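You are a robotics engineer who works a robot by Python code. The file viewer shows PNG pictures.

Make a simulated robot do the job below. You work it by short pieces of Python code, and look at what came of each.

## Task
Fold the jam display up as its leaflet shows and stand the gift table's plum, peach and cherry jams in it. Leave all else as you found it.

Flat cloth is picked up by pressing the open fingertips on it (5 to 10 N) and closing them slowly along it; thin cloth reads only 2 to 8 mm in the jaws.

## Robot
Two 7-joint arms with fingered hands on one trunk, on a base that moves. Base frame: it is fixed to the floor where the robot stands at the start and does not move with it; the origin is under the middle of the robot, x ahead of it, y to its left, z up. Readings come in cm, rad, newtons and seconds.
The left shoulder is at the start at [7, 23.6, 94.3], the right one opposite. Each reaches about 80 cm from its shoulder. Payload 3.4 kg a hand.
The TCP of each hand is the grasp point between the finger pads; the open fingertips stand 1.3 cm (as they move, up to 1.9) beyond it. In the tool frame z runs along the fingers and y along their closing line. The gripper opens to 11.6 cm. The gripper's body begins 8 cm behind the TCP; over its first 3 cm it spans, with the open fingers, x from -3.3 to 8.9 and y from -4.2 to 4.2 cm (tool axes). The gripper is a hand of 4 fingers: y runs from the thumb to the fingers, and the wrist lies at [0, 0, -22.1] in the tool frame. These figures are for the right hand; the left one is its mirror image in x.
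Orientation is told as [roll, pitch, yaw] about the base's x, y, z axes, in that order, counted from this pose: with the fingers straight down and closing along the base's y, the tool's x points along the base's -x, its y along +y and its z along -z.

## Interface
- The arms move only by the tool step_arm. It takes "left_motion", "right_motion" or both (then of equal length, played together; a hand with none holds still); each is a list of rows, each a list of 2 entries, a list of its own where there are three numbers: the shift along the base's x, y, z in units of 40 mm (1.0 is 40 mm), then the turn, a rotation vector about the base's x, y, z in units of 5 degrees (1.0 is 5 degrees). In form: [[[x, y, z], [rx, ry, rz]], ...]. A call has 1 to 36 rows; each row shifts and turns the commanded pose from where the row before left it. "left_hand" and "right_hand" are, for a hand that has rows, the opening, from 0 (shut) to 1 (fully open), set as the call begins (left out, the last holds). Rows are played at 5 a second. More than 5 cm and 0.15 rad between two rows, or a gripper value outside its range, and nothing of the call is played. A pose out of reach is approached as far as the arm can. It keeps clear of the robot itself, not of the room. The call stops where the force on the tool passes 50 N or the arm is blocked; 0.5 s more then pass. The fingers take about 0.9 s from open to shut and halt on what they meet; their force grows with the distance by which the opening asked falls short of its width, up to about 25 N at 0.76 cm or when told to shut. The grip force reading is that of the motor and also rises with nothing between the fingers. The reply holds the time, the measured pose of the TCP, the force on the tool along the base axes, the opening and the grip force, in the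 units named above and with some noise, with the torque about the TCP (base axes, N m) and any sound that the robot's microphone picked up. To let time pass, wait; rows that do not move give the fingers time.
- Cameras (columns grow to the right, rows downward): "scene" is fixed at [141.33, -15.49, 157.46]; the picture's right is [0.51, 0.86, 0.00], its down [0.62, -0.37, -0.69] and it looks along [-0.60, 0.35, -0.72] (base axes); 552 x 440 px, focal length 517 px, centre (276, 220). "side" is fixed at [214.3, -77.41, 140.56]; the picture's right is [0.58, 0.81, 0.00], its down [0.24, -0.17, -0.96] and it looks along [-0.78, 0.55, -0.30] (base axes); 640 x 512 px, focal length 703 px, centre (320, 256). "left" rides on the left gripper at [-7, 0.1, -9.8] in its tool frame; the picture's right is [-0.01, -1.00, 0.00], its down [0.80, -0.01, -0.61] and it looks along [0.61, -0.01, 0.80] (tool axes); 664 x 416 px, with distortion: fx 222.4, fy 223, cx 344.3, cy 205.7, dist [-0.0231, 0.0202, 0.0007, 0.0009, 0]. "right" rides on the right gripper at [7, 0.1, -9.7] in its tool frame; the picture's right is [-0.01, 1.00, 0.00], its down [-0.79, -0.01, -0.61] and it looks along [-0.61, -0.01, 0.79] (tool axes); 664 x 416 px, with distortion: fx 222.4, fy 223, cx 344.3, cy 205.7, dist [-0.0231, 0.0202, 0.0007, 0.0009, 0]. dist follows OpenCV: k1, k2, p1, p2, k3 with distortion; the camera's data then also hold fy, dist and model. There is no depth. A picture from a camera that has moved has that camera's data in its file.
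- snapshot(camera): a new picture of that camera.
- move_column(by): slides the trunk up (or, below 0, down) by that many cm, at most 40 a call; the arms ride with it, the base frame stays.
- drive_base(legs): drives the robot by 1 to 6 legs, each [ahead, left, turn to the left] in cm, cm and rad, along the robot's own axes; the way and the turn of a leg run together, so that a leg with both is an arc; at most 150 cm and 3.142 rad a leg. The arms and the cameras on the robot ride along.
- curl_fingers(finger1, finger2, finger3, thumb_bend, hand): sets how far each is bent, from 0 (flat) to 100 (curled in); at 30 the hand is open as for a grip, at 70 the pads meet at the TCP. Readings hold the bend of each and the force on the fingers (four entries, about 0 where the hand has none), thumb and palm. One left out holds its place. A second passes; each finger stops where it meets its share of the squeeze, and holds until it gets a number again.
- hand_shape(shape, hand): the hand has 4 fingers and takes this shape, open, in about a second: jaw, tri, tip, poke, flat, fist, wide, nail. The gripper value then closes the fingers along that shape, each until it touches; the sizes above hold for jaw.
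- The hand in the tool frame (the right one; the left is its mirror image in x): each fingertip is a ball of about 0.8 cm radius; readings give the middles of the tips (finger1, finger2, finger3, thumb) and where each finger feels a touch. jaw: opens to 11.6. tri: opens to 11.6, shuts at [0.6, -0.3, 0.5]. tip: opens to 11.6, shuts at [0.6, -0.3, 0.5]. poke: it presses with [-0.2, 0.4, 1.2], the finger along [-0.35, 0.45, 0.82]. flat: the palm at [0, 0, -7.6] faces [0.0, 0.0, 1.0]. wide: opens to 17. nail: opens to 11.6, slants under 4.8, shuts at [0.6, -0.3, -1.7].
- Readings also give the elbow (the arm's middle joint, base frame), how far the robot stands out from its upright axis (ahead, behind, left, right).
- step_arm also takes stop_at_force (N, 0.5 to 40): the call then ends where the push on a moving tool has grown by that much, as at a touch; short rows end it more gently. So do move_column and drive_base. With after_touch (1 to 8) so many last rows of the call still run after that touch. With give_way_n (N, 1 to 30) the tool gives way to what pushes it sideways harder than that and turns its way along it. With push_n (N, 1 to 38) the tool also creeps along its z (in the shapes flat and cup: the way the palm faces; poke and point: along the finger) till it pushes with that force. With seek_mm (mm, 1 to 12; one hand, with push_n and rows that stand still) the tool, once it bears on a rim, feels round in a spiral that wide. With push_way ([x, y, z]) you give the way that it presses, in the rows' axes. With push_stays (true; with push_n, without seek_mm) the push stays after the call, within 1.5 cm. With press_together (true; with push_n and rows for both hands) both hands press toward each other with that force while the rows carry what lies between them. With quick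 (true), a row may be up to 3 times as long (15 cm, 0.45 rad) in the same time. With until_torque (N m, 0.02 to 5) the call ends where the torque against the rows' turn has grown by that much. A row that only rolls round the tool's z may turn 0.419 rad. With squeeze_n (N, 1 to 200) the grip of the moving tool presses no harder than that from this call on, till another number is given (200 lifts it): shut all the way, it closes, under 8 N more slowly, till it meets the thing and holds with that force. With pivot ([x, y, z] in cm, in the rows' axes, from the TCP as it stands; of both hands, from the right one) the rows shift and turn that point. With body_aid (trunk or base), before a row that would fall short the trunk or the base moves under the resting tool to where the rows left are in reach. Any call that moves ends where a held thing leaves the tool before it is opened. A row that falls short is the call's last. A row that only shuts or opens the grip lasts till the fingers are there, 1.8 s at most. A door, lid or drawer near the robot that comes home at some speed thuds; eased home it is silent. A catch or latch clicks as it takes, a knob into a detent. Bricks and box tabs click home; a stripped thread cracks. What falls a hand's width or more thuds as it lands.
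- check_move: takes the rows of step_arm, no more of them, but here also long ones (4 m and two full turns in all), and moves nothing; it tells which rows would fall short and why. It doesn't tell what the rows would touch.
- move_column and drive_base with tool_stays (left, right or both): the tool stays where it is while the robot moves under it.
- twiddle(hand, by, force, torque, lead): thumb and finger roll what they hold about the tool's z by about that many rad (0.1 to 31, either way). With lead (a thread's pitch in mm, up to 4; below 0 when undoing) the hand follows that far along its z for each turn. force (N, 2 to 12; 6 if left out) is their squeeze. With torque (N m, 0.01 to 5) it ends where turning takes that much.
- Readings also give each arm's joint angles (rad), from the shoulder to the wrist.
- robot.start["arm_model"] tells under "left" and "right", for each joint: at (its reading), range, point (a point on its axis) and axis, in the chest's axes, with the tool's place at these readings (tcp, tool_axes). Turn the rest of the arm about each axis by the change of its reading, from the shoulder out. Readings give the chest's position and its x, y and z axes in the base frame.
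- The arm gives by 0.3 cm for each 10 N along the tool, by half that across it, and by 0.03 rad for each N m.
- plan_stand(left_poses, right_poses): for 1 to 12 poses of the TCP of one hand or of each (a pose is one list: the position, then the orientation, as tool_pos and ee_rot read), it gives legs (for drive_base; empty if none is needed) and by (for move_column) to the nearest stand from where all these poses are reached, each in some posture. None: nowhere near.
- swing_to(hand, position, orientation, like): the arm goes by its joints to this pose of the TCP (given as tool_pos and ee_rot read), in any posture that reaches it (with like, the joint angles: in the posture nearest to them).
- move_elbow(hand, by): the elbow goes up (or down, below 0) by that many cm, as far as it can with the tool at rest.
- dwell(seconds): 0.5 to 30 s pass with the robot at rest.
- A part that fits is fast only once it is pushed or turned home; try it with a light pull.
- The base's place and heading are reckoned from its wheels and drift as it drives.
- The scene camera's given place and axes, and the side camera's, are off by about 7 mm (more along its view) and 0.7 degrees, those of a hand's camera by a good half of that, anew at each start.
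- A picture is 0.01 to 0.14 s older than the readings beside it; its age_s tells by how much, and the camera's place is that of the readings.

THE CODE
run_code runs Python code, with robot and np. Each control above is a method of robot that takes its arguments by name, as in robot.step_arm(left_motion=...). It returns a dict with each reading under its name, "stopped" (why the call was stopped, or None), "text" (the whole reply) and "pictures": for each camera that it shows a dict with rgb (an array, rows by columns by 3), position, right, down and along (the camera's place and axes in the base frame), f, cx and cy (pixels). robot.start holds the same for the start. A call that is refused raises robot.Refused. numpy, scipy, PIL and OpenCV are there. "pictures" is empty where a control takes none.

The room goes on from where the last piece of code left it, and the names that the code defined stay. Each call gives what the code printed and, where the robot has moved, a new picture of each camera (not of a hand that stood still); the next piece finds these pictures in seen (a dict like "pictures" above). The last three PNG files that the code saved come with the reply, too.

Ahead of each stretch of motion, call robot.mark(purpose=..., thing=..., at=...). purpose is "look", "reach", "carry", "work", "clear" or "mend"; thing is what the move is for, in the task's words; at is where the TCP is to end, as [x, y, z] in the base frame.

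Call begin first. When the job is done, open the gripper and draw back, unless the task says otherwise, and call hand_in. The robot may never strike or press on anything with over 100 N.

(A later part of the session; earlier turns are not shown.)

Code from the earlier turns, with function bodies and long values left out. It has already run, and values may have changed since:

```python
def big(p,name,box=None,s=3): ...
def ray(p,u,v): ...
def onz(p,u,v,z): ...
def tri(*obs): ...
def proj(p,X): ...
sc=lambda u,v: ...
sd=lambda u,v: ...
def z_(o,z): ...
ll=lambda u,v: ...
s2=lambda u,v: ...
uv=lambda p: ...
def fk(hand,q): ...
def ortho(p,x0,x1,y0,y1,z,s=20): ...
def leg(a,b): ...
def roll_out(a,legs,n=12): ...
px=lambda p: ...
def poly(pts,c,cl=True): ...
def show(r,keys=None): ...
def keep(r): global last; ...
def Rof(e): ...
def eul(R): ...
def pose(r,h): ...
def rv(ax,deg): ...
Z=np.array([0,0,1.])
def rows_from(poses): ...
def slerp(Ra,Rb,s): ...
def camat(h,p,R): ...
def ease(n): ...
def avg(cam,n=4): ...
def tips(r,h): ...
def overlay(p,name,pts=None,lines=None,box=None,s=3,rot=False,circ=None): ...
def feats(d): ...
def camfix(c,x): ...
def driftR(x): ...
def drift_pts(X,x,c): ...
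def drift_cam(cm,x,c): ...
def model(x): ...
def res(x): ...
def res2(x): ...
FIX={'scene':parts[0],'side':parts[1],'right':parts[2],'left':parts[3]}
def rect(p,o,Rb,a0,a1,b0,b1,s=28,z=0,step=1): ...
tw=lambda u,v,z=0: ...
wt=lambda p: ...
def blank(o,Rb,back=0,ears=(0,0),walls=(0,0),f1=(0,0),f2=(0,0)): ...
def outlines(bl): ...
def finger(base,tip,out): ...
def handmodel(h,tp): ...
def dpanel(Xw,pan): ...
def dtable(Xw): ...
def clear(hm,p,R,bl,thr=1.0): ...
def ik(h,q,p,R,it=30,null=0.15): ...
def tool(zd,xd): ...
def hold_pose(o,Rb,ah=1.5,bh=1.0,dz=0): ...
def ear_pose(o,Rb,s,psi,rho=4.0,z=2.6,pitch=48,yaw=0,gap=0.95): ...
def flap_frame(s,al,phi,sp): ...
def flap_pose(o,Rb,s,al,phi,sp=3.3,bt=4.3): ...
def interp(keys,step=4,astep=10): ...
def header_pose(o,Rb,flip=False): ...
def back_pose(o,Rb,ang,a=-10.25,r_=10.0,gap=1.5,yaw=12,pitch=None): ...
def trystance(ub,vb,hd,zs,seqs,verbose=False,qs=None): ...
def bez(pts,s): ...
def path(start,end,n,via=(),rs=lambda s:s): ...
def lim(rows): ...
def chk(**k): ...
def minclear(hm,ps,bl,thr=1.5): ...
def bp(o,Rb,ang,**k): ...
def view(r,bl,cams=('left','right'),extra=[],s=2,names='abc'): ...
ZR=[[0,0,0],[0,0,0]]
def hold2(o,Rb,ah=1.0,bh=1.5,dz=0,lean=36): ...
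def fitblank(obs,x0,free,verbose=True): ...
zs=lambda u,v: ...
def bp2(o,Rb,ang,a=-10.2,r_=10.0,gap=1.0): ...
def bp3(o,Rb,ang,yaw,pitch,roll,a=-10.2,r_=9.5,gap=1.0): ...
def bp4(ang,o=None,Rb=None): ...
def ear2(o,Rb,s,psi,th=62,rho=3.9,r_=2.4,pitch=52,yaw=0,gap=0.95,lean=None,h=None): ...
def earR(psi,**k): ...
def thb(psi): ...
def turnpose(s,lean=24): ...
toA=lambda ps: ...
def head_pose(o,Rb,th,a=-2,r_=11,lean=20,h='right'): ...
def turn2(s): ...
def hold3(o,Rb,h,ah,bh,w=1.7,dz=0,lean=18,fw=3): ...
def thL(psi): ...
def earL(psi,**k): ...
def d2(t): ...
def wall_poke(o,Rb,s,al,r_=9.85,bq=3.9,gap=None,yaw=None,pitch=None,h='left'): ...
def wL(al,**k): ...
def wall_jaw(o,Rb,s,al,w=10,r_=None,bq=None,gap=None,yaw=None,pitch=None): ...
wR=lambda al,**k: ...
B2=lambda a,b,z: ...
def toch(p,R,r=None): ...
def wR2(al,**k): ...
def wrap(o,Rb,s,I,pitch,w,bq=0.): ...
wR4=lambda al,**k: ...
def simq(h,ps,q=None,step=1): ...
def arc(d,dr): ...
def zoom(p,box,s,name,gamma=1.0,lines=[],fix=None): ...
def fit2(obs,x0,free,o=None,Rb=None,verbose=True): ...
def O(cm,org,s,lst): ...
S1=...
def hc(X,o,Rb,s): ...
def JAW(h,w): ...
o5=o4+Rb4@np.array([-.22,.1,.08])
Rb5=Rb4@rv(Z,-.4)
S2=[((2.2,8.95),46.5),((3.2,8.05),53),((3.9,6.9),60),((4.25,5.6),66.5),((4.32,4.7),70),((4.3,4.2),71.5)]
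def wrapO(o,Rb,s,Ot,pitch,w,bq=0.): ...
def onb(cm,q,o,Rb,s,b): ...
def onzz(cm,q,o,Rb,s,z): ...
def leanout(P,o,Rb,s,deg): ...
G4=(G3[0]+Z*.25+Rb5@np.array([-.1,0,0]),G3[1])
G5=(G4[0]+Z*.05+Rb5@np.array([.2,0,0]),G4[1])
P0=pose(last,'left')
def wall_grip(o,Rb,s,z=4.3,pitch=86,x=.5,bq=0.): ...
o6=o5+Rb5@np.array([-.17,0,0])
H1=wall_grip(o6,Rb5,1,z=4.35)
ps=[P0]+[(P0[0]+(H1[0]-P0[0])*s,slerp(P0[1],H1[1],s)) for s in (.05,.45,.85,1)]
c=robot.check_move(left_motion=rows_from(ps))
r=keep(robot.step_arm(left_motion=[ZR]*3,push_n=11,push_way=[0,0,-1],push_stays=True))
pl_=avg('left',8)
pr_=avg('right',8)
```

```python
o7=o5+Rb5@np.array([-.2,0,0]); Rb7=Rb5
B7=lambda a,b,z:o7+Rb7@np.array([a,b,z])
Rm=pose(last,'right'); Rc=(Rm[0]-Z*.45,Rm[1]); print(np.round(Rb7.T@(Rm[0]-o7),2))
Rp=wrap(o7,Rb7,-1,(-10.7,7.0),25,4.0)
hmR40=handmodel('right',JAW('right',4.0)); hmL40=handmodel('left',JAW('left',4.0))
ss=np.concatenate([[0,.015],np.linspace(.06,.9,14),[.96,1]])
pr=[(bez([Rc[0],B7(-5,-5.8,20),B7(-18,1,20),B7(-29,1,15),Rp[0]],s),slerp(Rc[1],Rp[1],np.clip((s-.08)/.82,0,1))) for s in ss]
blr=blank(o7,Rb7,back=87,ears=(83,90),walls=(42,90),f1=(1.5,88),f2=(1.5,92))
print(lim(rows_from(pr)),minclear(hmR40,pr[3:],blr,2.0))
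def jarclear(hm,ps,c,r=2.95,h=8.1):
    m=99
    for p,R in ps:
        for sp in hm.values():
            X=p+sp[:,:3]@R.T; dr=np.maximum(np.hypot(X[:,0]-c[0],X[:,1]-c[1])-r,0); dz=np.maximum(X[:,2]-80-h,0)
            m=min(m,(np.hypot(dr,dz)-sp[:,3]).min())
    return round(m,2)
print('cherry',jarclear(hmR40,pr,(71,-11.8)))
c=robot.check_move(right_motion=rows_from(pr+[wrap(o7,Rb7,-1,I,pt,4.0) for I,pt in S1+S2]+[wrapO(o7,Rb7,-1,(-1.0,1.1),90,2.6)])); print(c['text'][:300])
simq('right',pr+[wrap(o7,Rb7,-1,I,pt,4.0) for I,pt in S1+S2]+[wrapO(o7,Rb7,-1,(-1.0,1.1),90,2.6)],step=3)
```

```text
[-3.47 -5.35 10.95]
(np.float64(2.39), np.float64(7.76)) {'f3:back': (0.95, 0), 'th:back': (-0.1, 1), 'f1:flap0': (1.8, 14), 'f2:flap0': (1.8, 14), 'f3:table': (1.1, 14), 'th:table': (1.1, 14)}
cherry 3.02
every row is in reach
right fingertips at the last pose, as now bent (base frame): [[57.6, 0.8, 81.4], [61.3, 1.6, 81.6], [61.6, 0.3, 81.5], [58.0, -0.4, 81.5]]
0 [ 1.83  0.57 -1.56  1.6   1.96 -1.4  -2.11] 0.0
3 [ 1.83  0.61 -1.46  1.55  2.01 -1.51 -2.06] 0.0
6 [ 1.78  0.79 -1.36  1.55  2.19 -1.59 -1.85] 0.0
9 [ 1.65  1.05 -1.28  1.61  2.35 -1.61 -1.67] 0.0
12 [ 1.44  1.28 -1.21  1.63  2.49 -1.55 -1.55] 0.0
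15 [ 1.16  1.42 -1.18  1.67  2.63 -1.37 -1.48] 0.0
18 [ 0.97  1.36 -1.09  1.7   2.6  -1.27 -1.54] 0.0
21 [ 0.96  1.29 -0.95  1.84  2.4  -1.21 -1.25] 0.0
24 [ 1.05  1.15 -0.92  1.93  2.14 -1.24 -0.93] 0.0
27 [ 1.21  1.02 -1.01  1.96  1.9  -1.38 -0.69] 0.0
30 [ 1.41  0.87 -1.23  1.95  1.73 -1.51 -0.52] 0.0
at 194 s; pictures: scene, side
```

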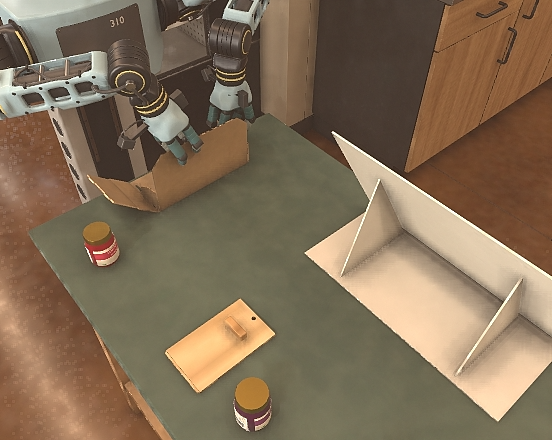

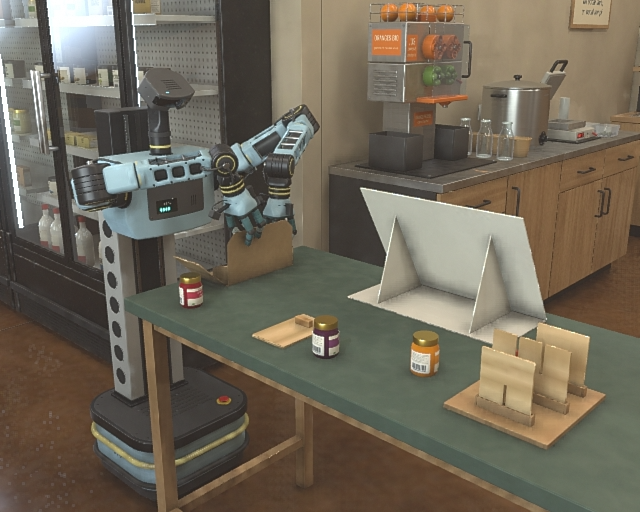

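```python
up1=(Rc[0]+Rb7@np.array([-.1,-.3,.7]),Rc[1]); up2=(Rc[0]+Rb7@np.array([-.7,-.7,2.6]),Rc[1]); up3=(Rc[0]+Rb7@np.array([-1.9,-.7,4.8]),Rc[1])
ss=np.concatenate([np.linspace(0,.9,13),[.96,1]])
pr=[Rc,Rc,up1,up2]+[(bez([up3[0],B7(-10,-5.8,21),B7(-20,2,19),B7(-29,1,14),Rp[0]],s),slerp(Rc[1],Rp[1],np.clip(s/.93,0,1))) for s in ss]
print(lim(rows_from(pr)),minclear(hmR40,pr[2:],blr,2.0),'cherry',jarclear(hmR40,pr,(71,-11.8)))
c=robot.check_move(right_motion=rows_from(pr)); print(c['text'][:100])
if c['text'].startswith('every row') and lim(rows_from(pr))[1]<8.55:
    robot.mark(purpose='reach',thing='jam display right wall flap',at=Rp[0].tolist())
    r=keep(robot.step_arm(right_motion=rows_from(pr),right_hand=4.0/11.6)); show(r)
    view(r,blr,cams=('left','scene','right'))
```

```text
(np.float64(2.51), np.float64(7.94)) {'f3:back': (1.22, 0), 'th:back': (1.26, 0), 'f1:flap0': (1.8, 16), 'f2:flap0': (1.8, 16), 'f3:table': (1.1, 16), 'th:table': (1.1, 16)} cherry 3.02
every row is in reach
right fingertips at the last pose, as now bent (base frame): [[60.4, -12.3, 85
t 200.1 stopped None
left [54.86 22.31 84.82] rot [   4.1    0.1 -167.7] F [-2.9, 2.5, 11.2] w 0.76 ff 18.3 jaw q [-0.85  2.54  0.96  1.93 -1.03  1.19  2.66] elb [ 33.72  44.95 114.8 ]
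right [ 62.24 -12.66  85.01] rot [64.8  0.1 12.3] F [-0.4, 0.3, 0.0] w 4.12 ff 0.0 jaw q [ 1.44  1.39 -1.61  1.67  2.69 -1.28 -1.62] elb [ 38.64 -42.98  99.82]
base [14.9, 3.29, 0.188] chest [15.16, 3.46, 100.55]
  | right joints allow a turn about the tool's z of: [4.712, -1.396]
at 200 s; pictures: scene, right, side, a.png, b.png, c.png
```

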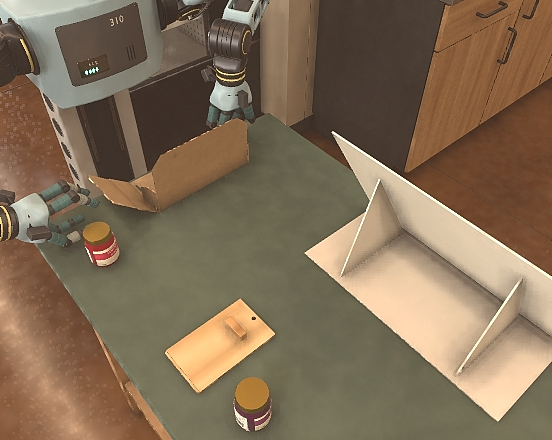

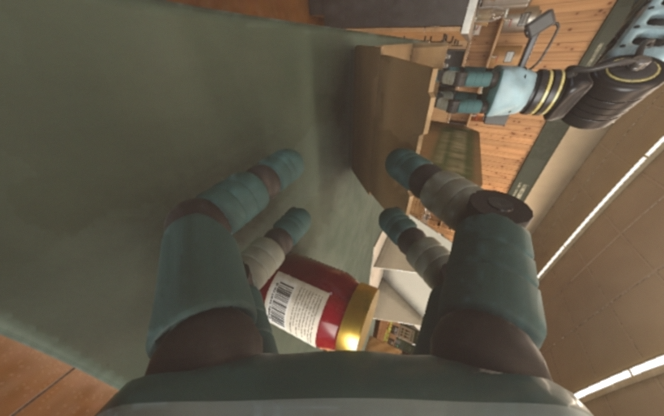

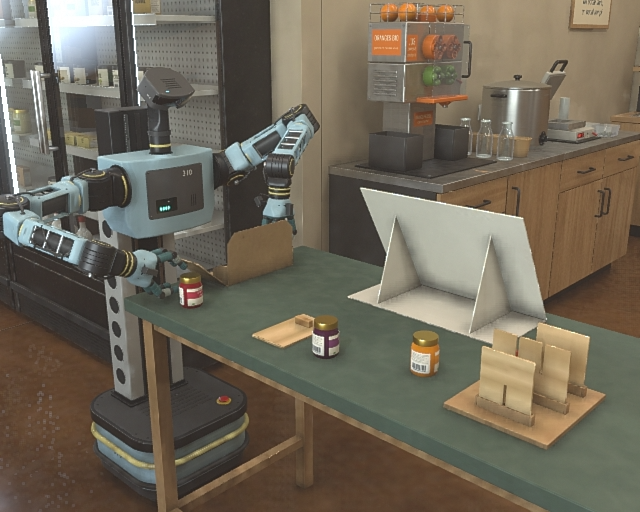

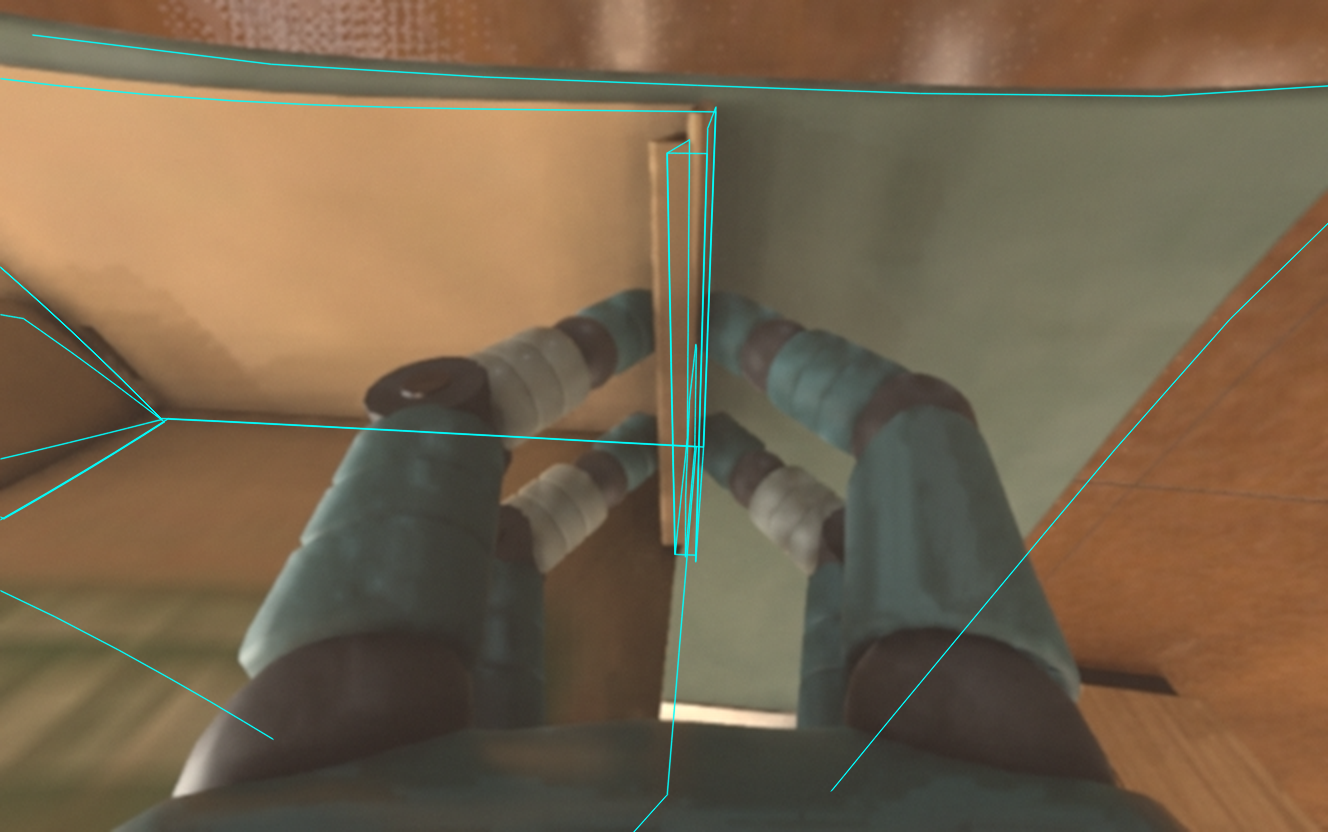

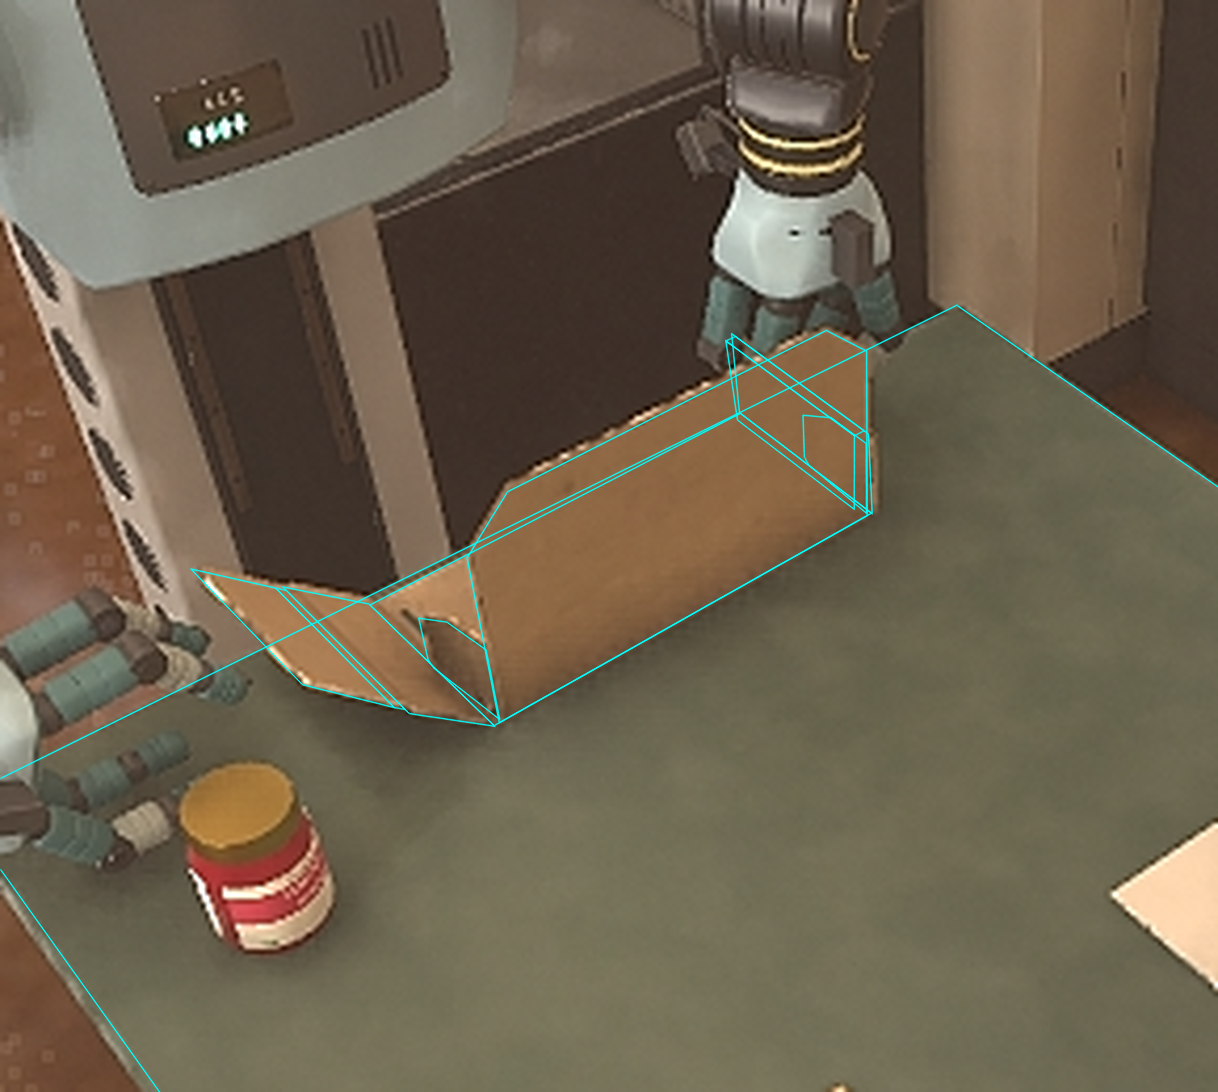

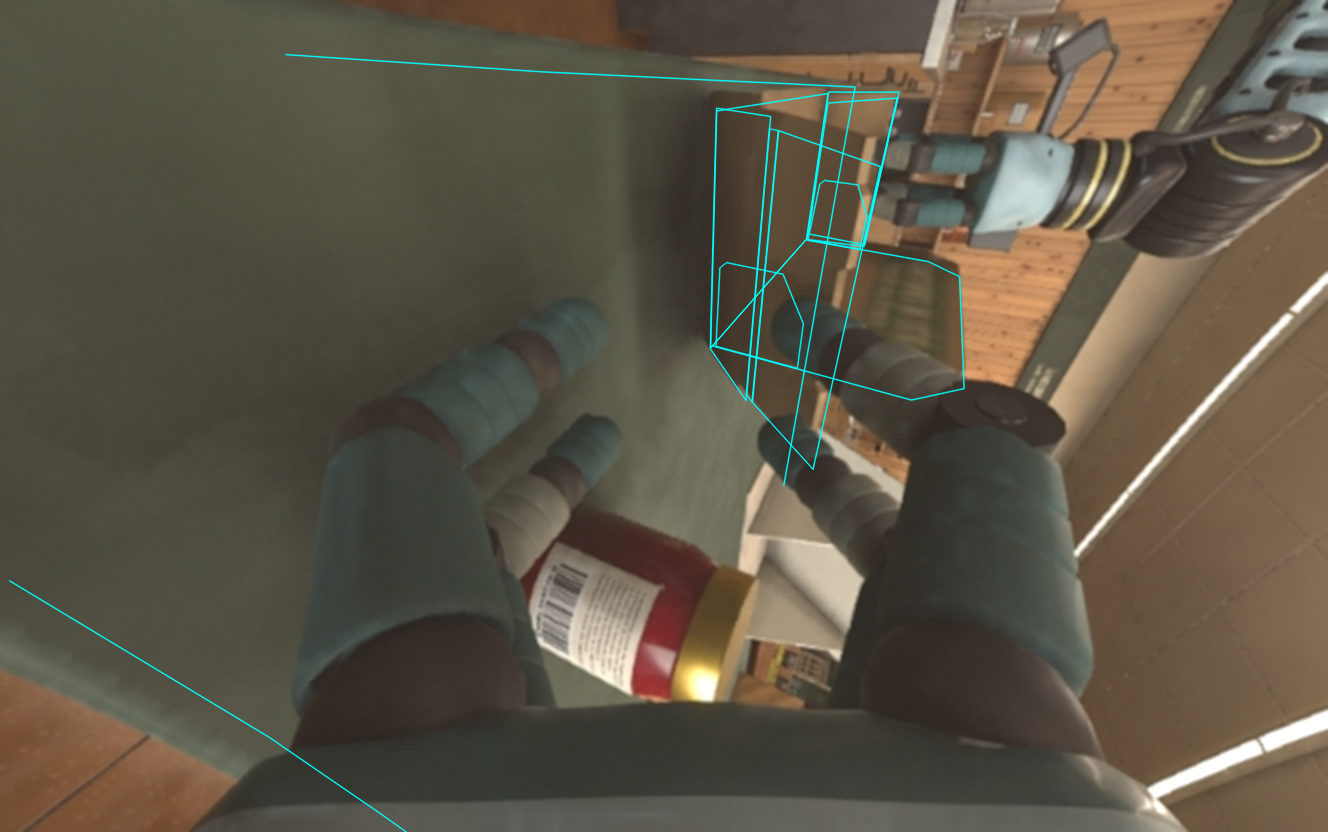

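```python
pr_=avg('right',6); cr=camfix(pr_,FIX['right'])
zoom(pr_,(330,30,470,250),5,'a.png',.55,fix='right')
print(hc(np.array(cr['position']),o7,Rb7,-1), FIX)
print(hc(tips(last,'right'),o7,Rb7,-1))
```

```text
[[-21.06   8.66   6.88]] {'scene': array([-0.3 ,  0.32,  1.86, -0.51, -0.12, -0.57]), 'side': array([ 0.35, -0.11, -0.82, -0.26,  0.07,  0.24]), 'right': array([ 0.04, -0.04, -0.04,  0.01, -0.04, -0.13]), 'left': array([ 0.19,  0.08,  0.74,  0.  , -0.25,  0.19])}
[[-10.67   6.92   1.96]
 [-10.73   6.98  -1.78]
 [-13.13   1.92  -1.9 ]
 [-13.19   1.96   1.96]]
at 200 s; pictures: a.png
```

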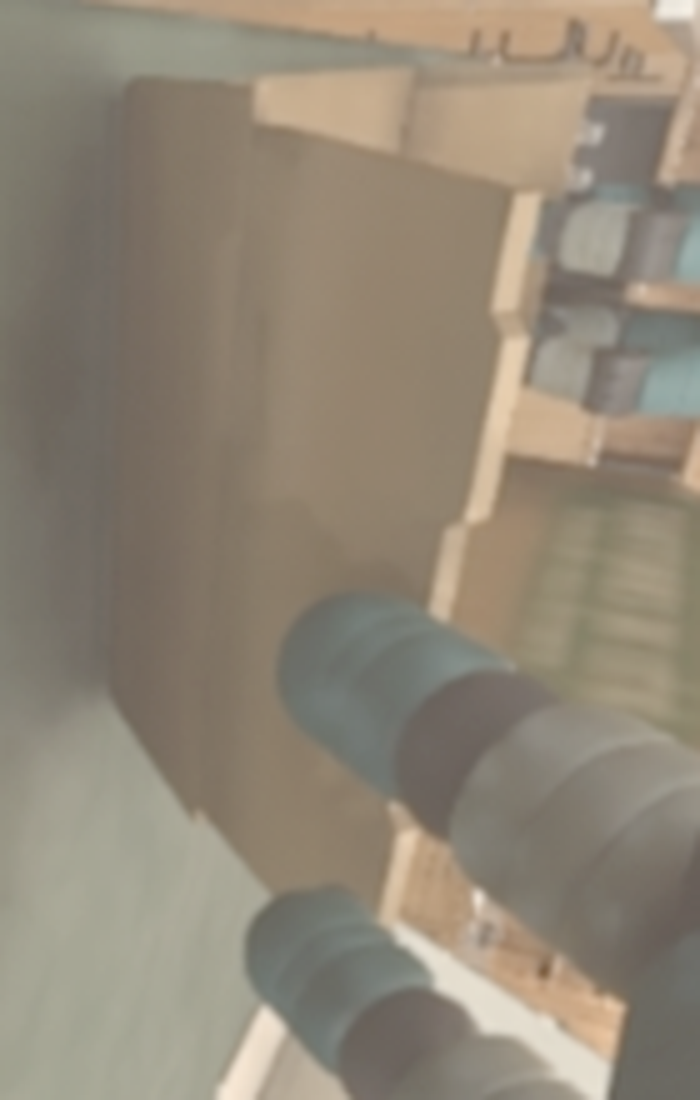

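```python
o7=o5+Rb5@np.array([-.17,.22,0])
SR=[((-9.2,6.55),24),((-7.8,6.7),24),((-6.2,7.9),27),((-4.2,9.0),30),((-2.2,9.6),33),((-.4,9.8),37),((1.1,9.55),42),((2.2,8.95),46.5),((3.2,8.05),53),((3.9,6.9),60),((4.25,5.6),66.5),((4.36,4.7),70),((4.36,4.2),71.5)]
ps=[pose(last,'right')]+[wrap(o7,Rb7,-1,I,pt,4.05) for I,pt in SR]
print(lim(rows_from(ps)),[clear(hmR40,p,R,{},1.5) for p,R in ps[:4]])
robot.mark(purpose='work',thing='jam display right wall flap',at=ps[-1][0].tolist())
r=keep(robot.step_arm(right_motion=rows_from(ps))); show(r); print(r.get('right_touch'),r['right_finger forces'])
print(hc(tips(r,'right'),o7,Rb7,-1)); PR=ps[-1]
view(r,blank(o7,Rb7,back=87,ears=(90,90),walls=(91,90),f1=(100,88),f2=(18,92)),cams=('right','scene'))
```

```text
(np.float64(2.23), np.float64(7.0)) [{'f3:table': 1.06, 'th:table': 1.07}, {'f3:table': 0.5, 'th:table': 0.5}, {'f3:table': 0.65, 'th:table': 0.65}, {}]
t 203.1 stopped None
left [54.86 22.33 84.81] rot [   4.1    0.1 -167.7] F [-1.5, 1.5, 10.2] w 0.74 ff 17.6 jaw q [-0.85  2.54  0.96  1.93 -1.02  1.2   2.65] elb [ 33.69  44.75 114.8 ]
right [59.41  0.94 84.36] rot [19.  0. 12.] F [0.2, 0.3, 2.2] w 4.14 ff 0.1 jaw q [ 1.94  0.87 -1.84  1.96  1.98 -1.22 -0.58] elb [ 47.92 -33.74 106.72]
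base [14.9, 3.29, 0.188] chest [15.11, 3.36, 100.18]
  | right joints allow a turn about the tool's z of: [3.84, -2.443]
[[1.84, 2.51, 1.07], [-1.84, 2.35, 1.06], None, None] [1.4, 0.8, 0.1, 0.0, 0.1, 0.1]
[[ 4.42  4.49  1.64]
 [ 4.39  4.47 -2.17]
 [-1.01  2.72 -2.11]
 [-0.95  2.74  1.66]]
at 203 s; pictures: scene, right, side, a.png, b.png
```

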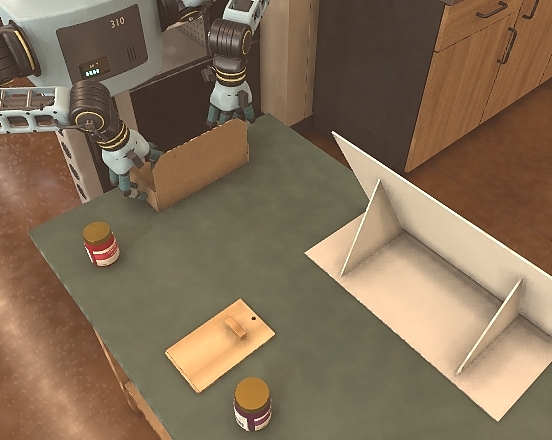

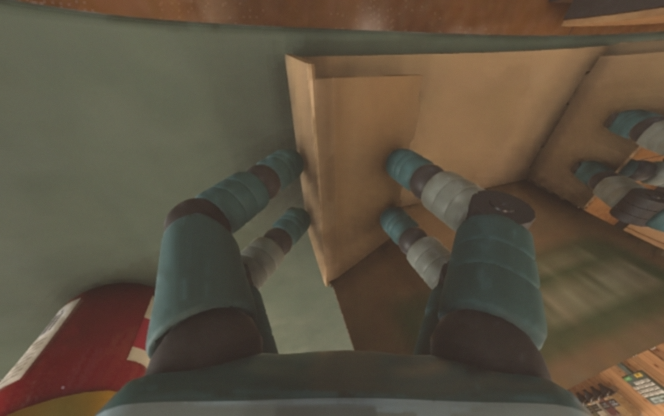

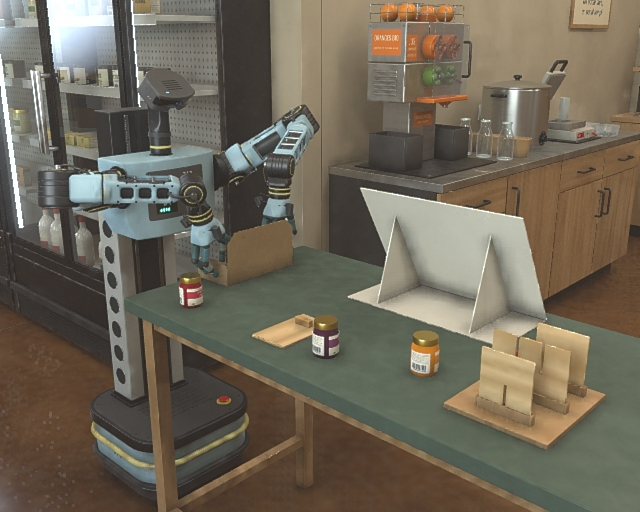

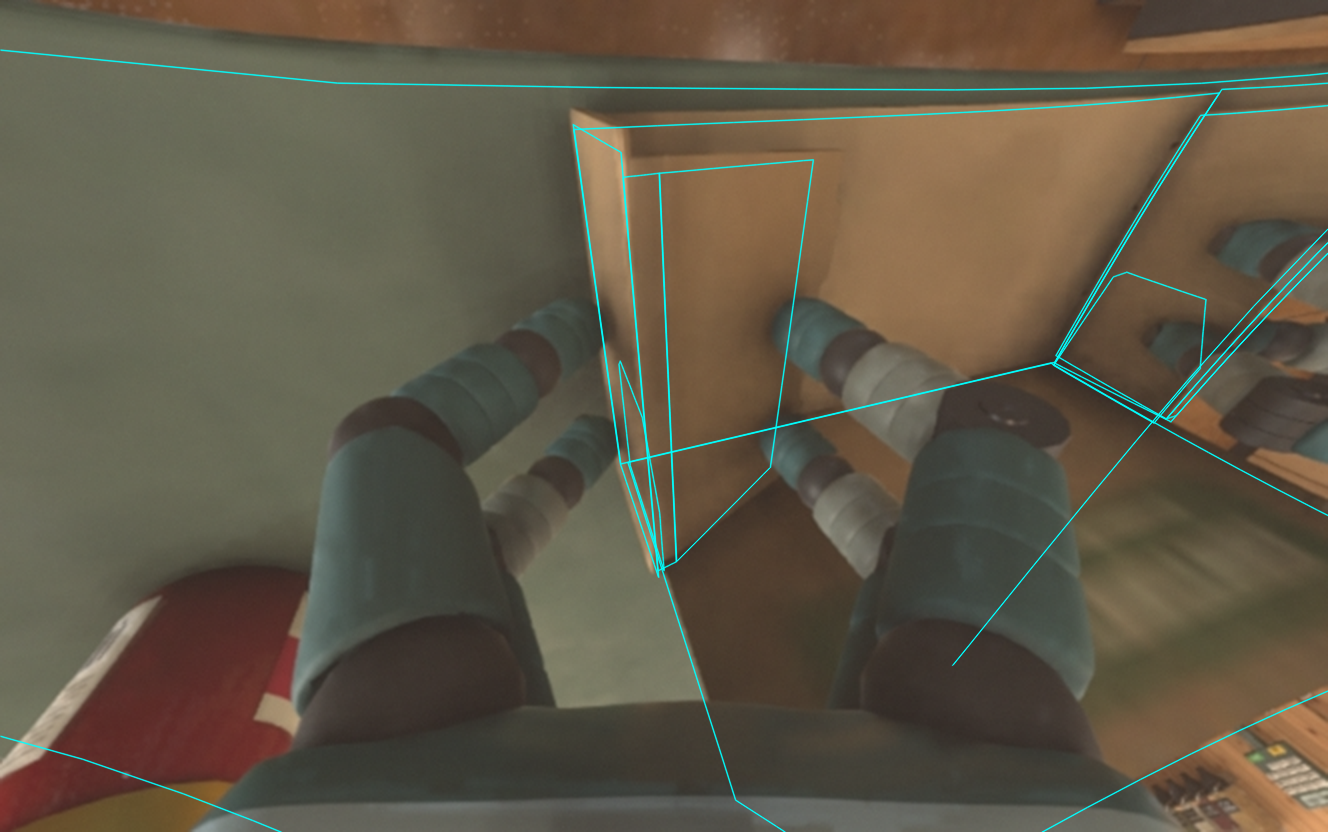

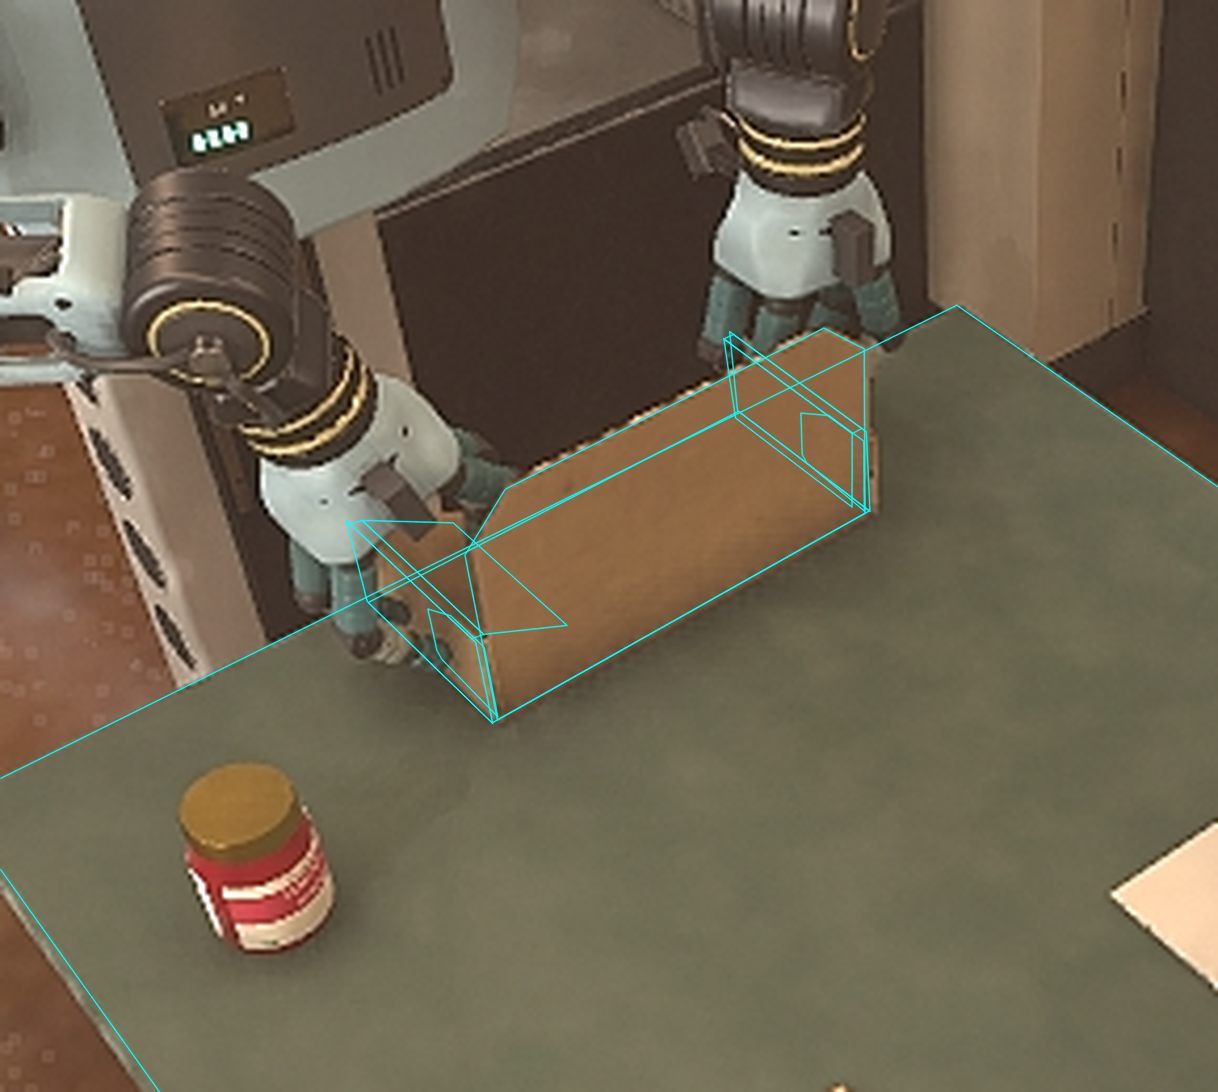

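```python
P0=pose(last,'right'); EA=wrapO(o7,Rb7,-1,(-.9,1.15),88,2.6)
ps=[P0]+[(P0[0]+(EA[0]-P0[0])*s,slerp(P0[1],EA[1],s2)) for s,s2 in ((.25,.2),(.55,.5),(.85,.82),(1,1),(1,1))]
for p,R in ps: print(hc(np.array(JAW('right',2.6))@R.T+p,o7,Rb7,-1)[[0,3],:2].tolist())
robot.mark(purpose='work',thing='jam display right wall flap',at=EA[0].tolist())
r=keep(robot.step_arm(right_motion=rows_from(ps),right_hand=2.6/11.6,squeeze_n=7.9)); show(r); print(r.get('right_touch'),r['right_finger forces'])
print(hc(tips(r,'right'),o7,Rb7,-1))
view(r,blank(o7,Rb7,back=87,ears=(90,90),walls=(90,90),f1=(100,88),f2=(57,92)),cams=('right',))
```

```text
[[3.71, 4.2], [-0.26, 2.83]]
[[3.62, 3.5], [-0.42, 2.38]]
[[3.51, 2.63], [-0.62, 1.87]]
[[3.37, 1.75], [-0.81, 1.38]]
[[3.3, 1.3], [-0.9, 1.15]]
[[3.3, 1.3], [-0.9, 1.15]]
t 204.7 stopped None
left [54.86 22.06 84.83] rot [   4.1    0.2 -167.7] F [-1.5, 2.5, 10.8] w 0.74 ff 17.8 jaw q [-0.85  2.54  0.96  1.93 -1.02  1.2   2.65] elb [ 33.69  44.75 114.8 ]
right [59.35  0.49 81.99] rot [ 1.8 -0.2 11.9] F [1.4, -3.4, 4.9] w 2.68 ff 5.2 jaw q [ 1.98  0.66 -1.91  1.92  1.86 -1.37 -0.42] elb [ 49.96 -28.89 108.92]
base [14.9, 3.29, 0.188] chest [15.11, 3.34, 100.19]
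  | right joints allow a turn about the tool's z of: [3.665, -2.618]
[[1.94, 1.33, 0.45], [-1.86, 1.38, 0.6], [-1.92, -1.43, 0.47], [1.94, -1.3, 0.34]] [4.1, 3.2, 5.0, 0.0, 4.6, 0.0]
[[ 2.95  1.31  1.8 ]
 [ 3.09  1.23 -2.06]
 [-0.75  1.13 -1.96]
 [-0.73  1.03  1.77]]
at 205 s; pictures: scene, right, side, a.png
```

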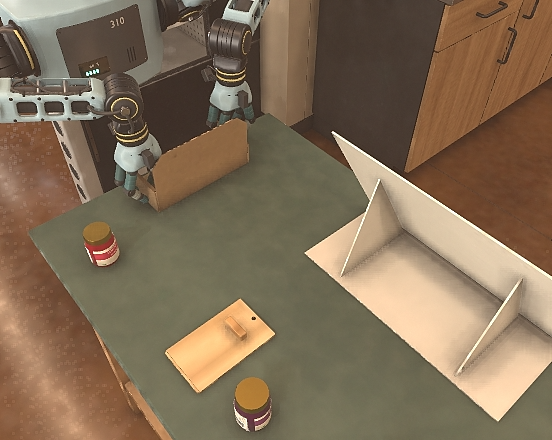

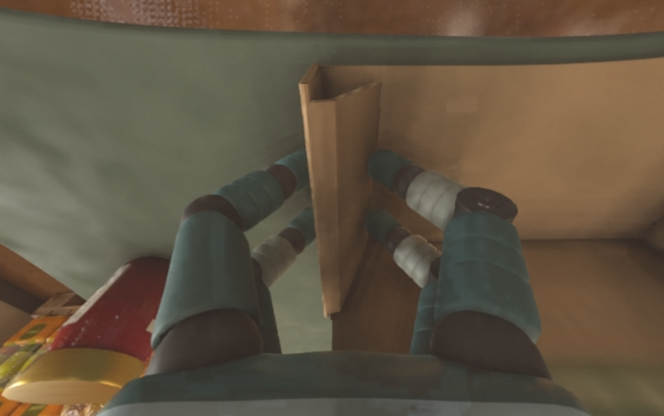

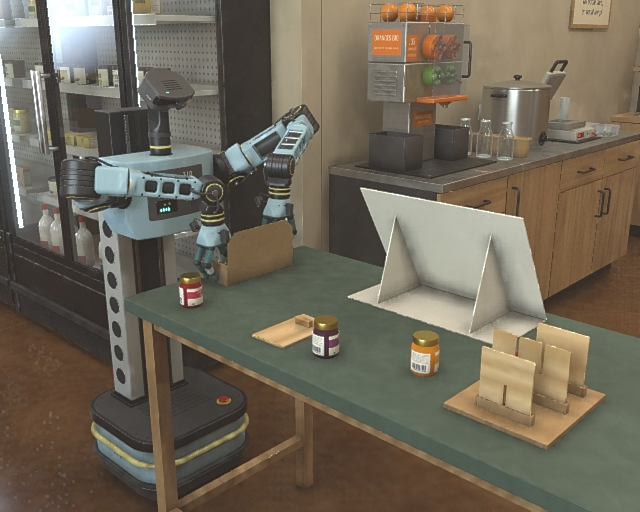

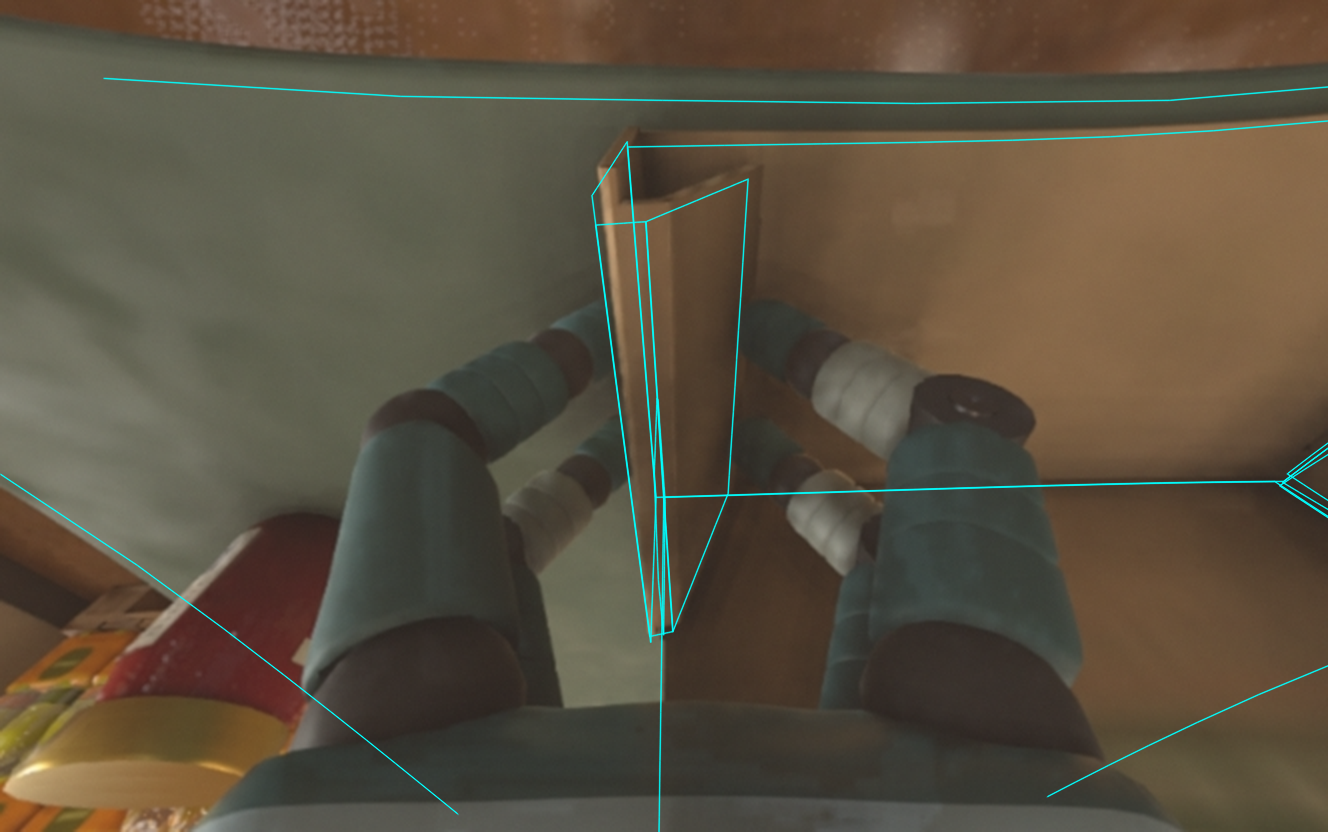

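```python
F1=wrapO(o7,Rb7,-1,(-.85,1.15),87,1.3); F2=wrapO(o7,Rb7,-1,(-.85,1.2),84,1.0); F3=wrapO(o7,Rb7,-1,(-.85,1.2),81,.95); G1=wrapO(o7,Rb7,-1,(-.8,1.1),84,.95); G2=wrapO(o7,Rb7,-1,(-.8,1.05),87,.95)
ps=[EA,F1,F2,F3,F3,G1,G2]
print(hc(np.array([p for p,R in ps]),o7,Rb7,-1).tolist())
robot.mark(purpose='work',thing='jam display right wall flap, tabs into slots',at=G2[0].tolist())
r=keep(robot.step_arm(right_motion=rows_from(ps),right_hand=0,squeeze_n=19)); show(r); print(r.get('right_touch'),r['right_finger forces'])
print(hc(tips(r,'right'),o7,Rb7,-1))
view(r,blank(o7,Rb7,back=87,ears=(90,90),walls=(90,90),f1=(80,88),f2=(100,92)),cams=('right',))
```

```text
[[1.18, 1.69, 0.0], [0.57, 1.7, -0.0], [0.39, 1.8, -0.0], [0.34, 1.86, -0.0], [0.34, 1.86, -0.0], [0.42, 1.7, -0.0], [0.45, 1.59, -0.0]]
t 206.6 stopped None
left [54.89 22.07 84.83] rot [   4.1    0.1 -167.7] F [-1.4, 2.0, 10.5] w 0.74 ff 18.1 jaw q [-0.85  2.54  0.96  1.93 -1.02  1.19  2.65] elb [ 33.71  44.62 114.62]
right [59.4  -0.19 81.82] rot [ 2.8 -0.2 12. ] F [1.7, -2.8, 0.8] w 1.74 ff 18.9 jaw q [ 1.98  0.7  -1.91  1.94  1.85 -1.35 -0.44] elb [ 49.64 -29.92 108.36]
base [14.9, 3.29, 0.188] chest [15.19, 3.42, 100.34]
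  | right joints allow a turn about the tool's z of: [3.665, -2.618]
[[1.87, 0.31, 0.08], [-1.84, 0.38, 0.13], [-1.87, -0.46, 0.27], [1.87, -0.47, 0.2]] [12.4, 10.9, 13.9, 0.0, 11.7, 0.0]
[[ 1.47  1.29  1.99]
 [ 1.41  1.34 -1.95]
 [-0.57  1.26 -1.84]
 [-0.59  1.25  1.86]]
at 207 s; pictures: scene, right, side, a.png
```

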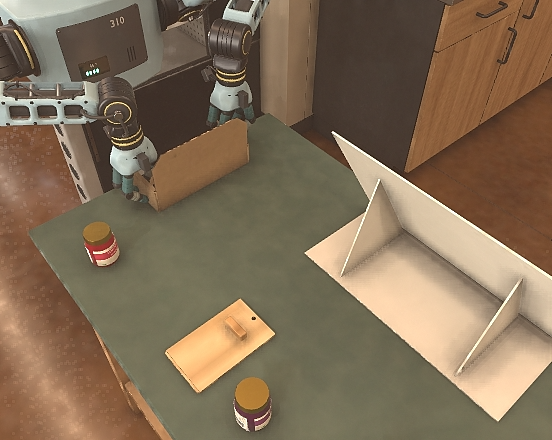

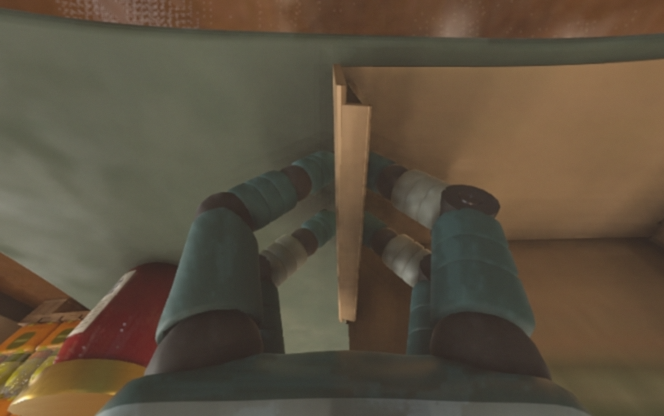

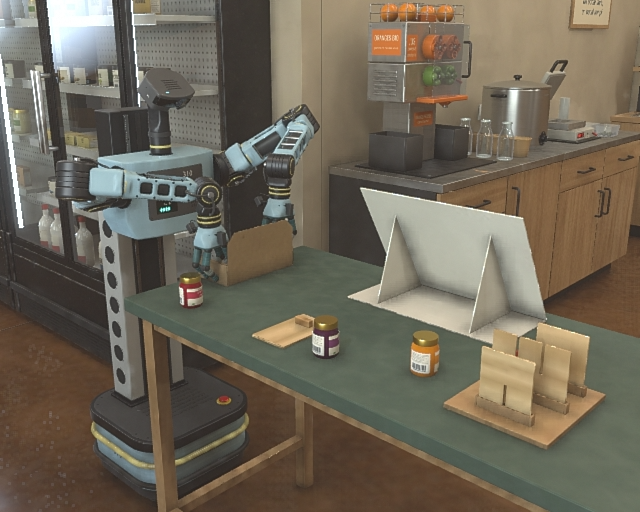

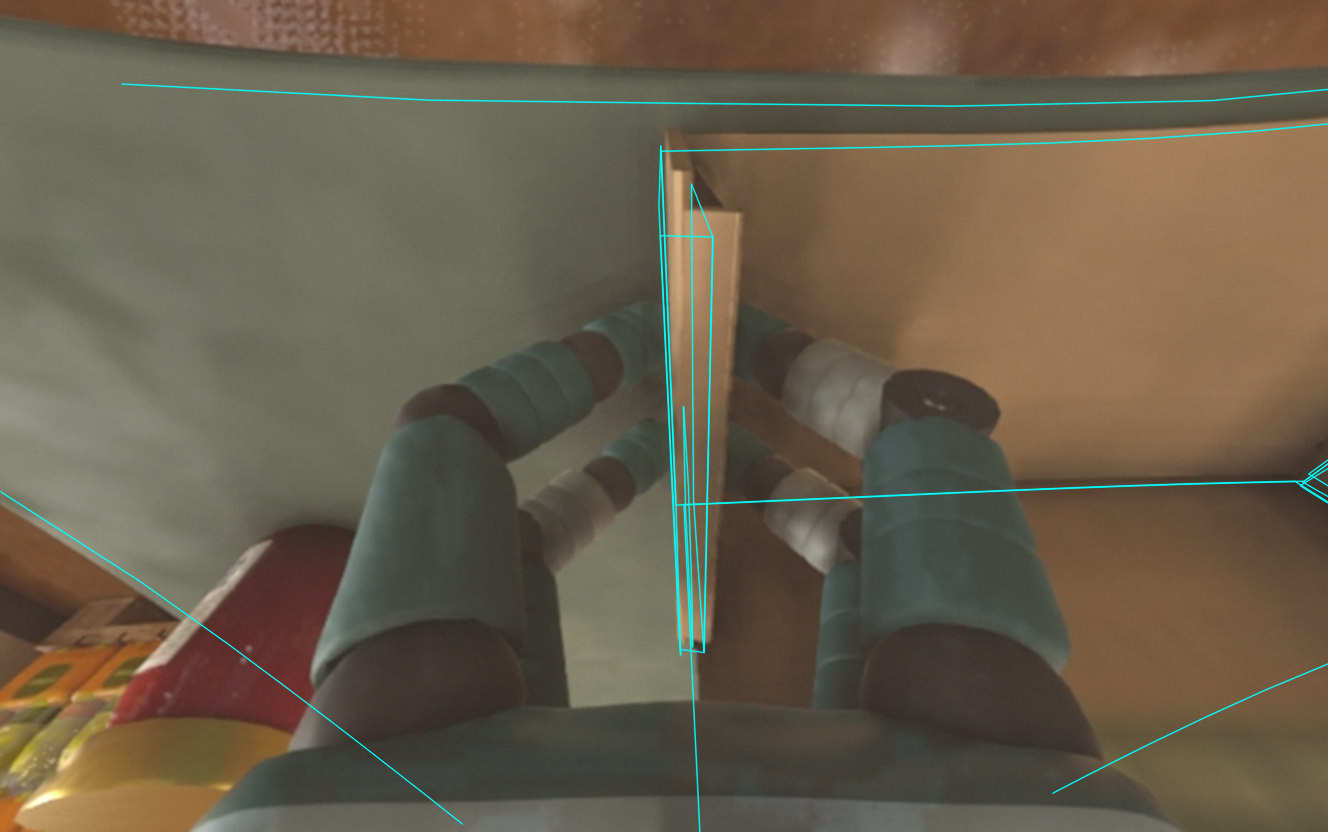

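```python
r=keep(robot.step_arm(right_motion=[ZR]*3,right_hand=0,squeeze_n=1.5)); show(r); print(r.get('right_touch'),r['right_finger forces'])
print(hc(tips(r,'right'),o7,Rb7,-1))
view(r,blank(o7,Rb7,back=87,ears=(90,90),walls=(90,90),f1=(85,88),f2=(95,92)),cams=('right',))
```

```text
t 207.7 stopped None
left [54.89 22.08 84.83] rot [   4.1    0.1 -167.7] F [-1.0, 1.6, 10.2] w 0.74 ff 18.4 jaw q [-0.85  2.54  0.96  1.93 -1.02  1.19  2.65] elb [ 33.71  44.62 114.62]
right [59.25 -0.23 81.92] rot [ 2.5 -0.1 12. ] F [0.2, -0.6, 1.0] w 1.8 ff 2.1 jaw q [ 1.98  0.7  -1.92  1.94  1.85 -1.36 -0.44] elb [ 49.76 -30.12 108.34]
base [14.9, 3.3, 0.188] chest [15.18, 3.44, 100.33]
  | right joints allow a turn about the tool's z of: [3.665, -2.618]
[None, None, [-1.86, -0.57, 0.34], None] [0.1, 0.1, 0.3, 0.0, 0.0, 0.1]
[[ 1.84  1.3   2.11]
 [ 1.86  1.23 -1.77]
 [-0.96  1.15 -1.72]
 [-0.93  1.18  2.04]]
at 208 s; pictures: scene, side, a.png
```

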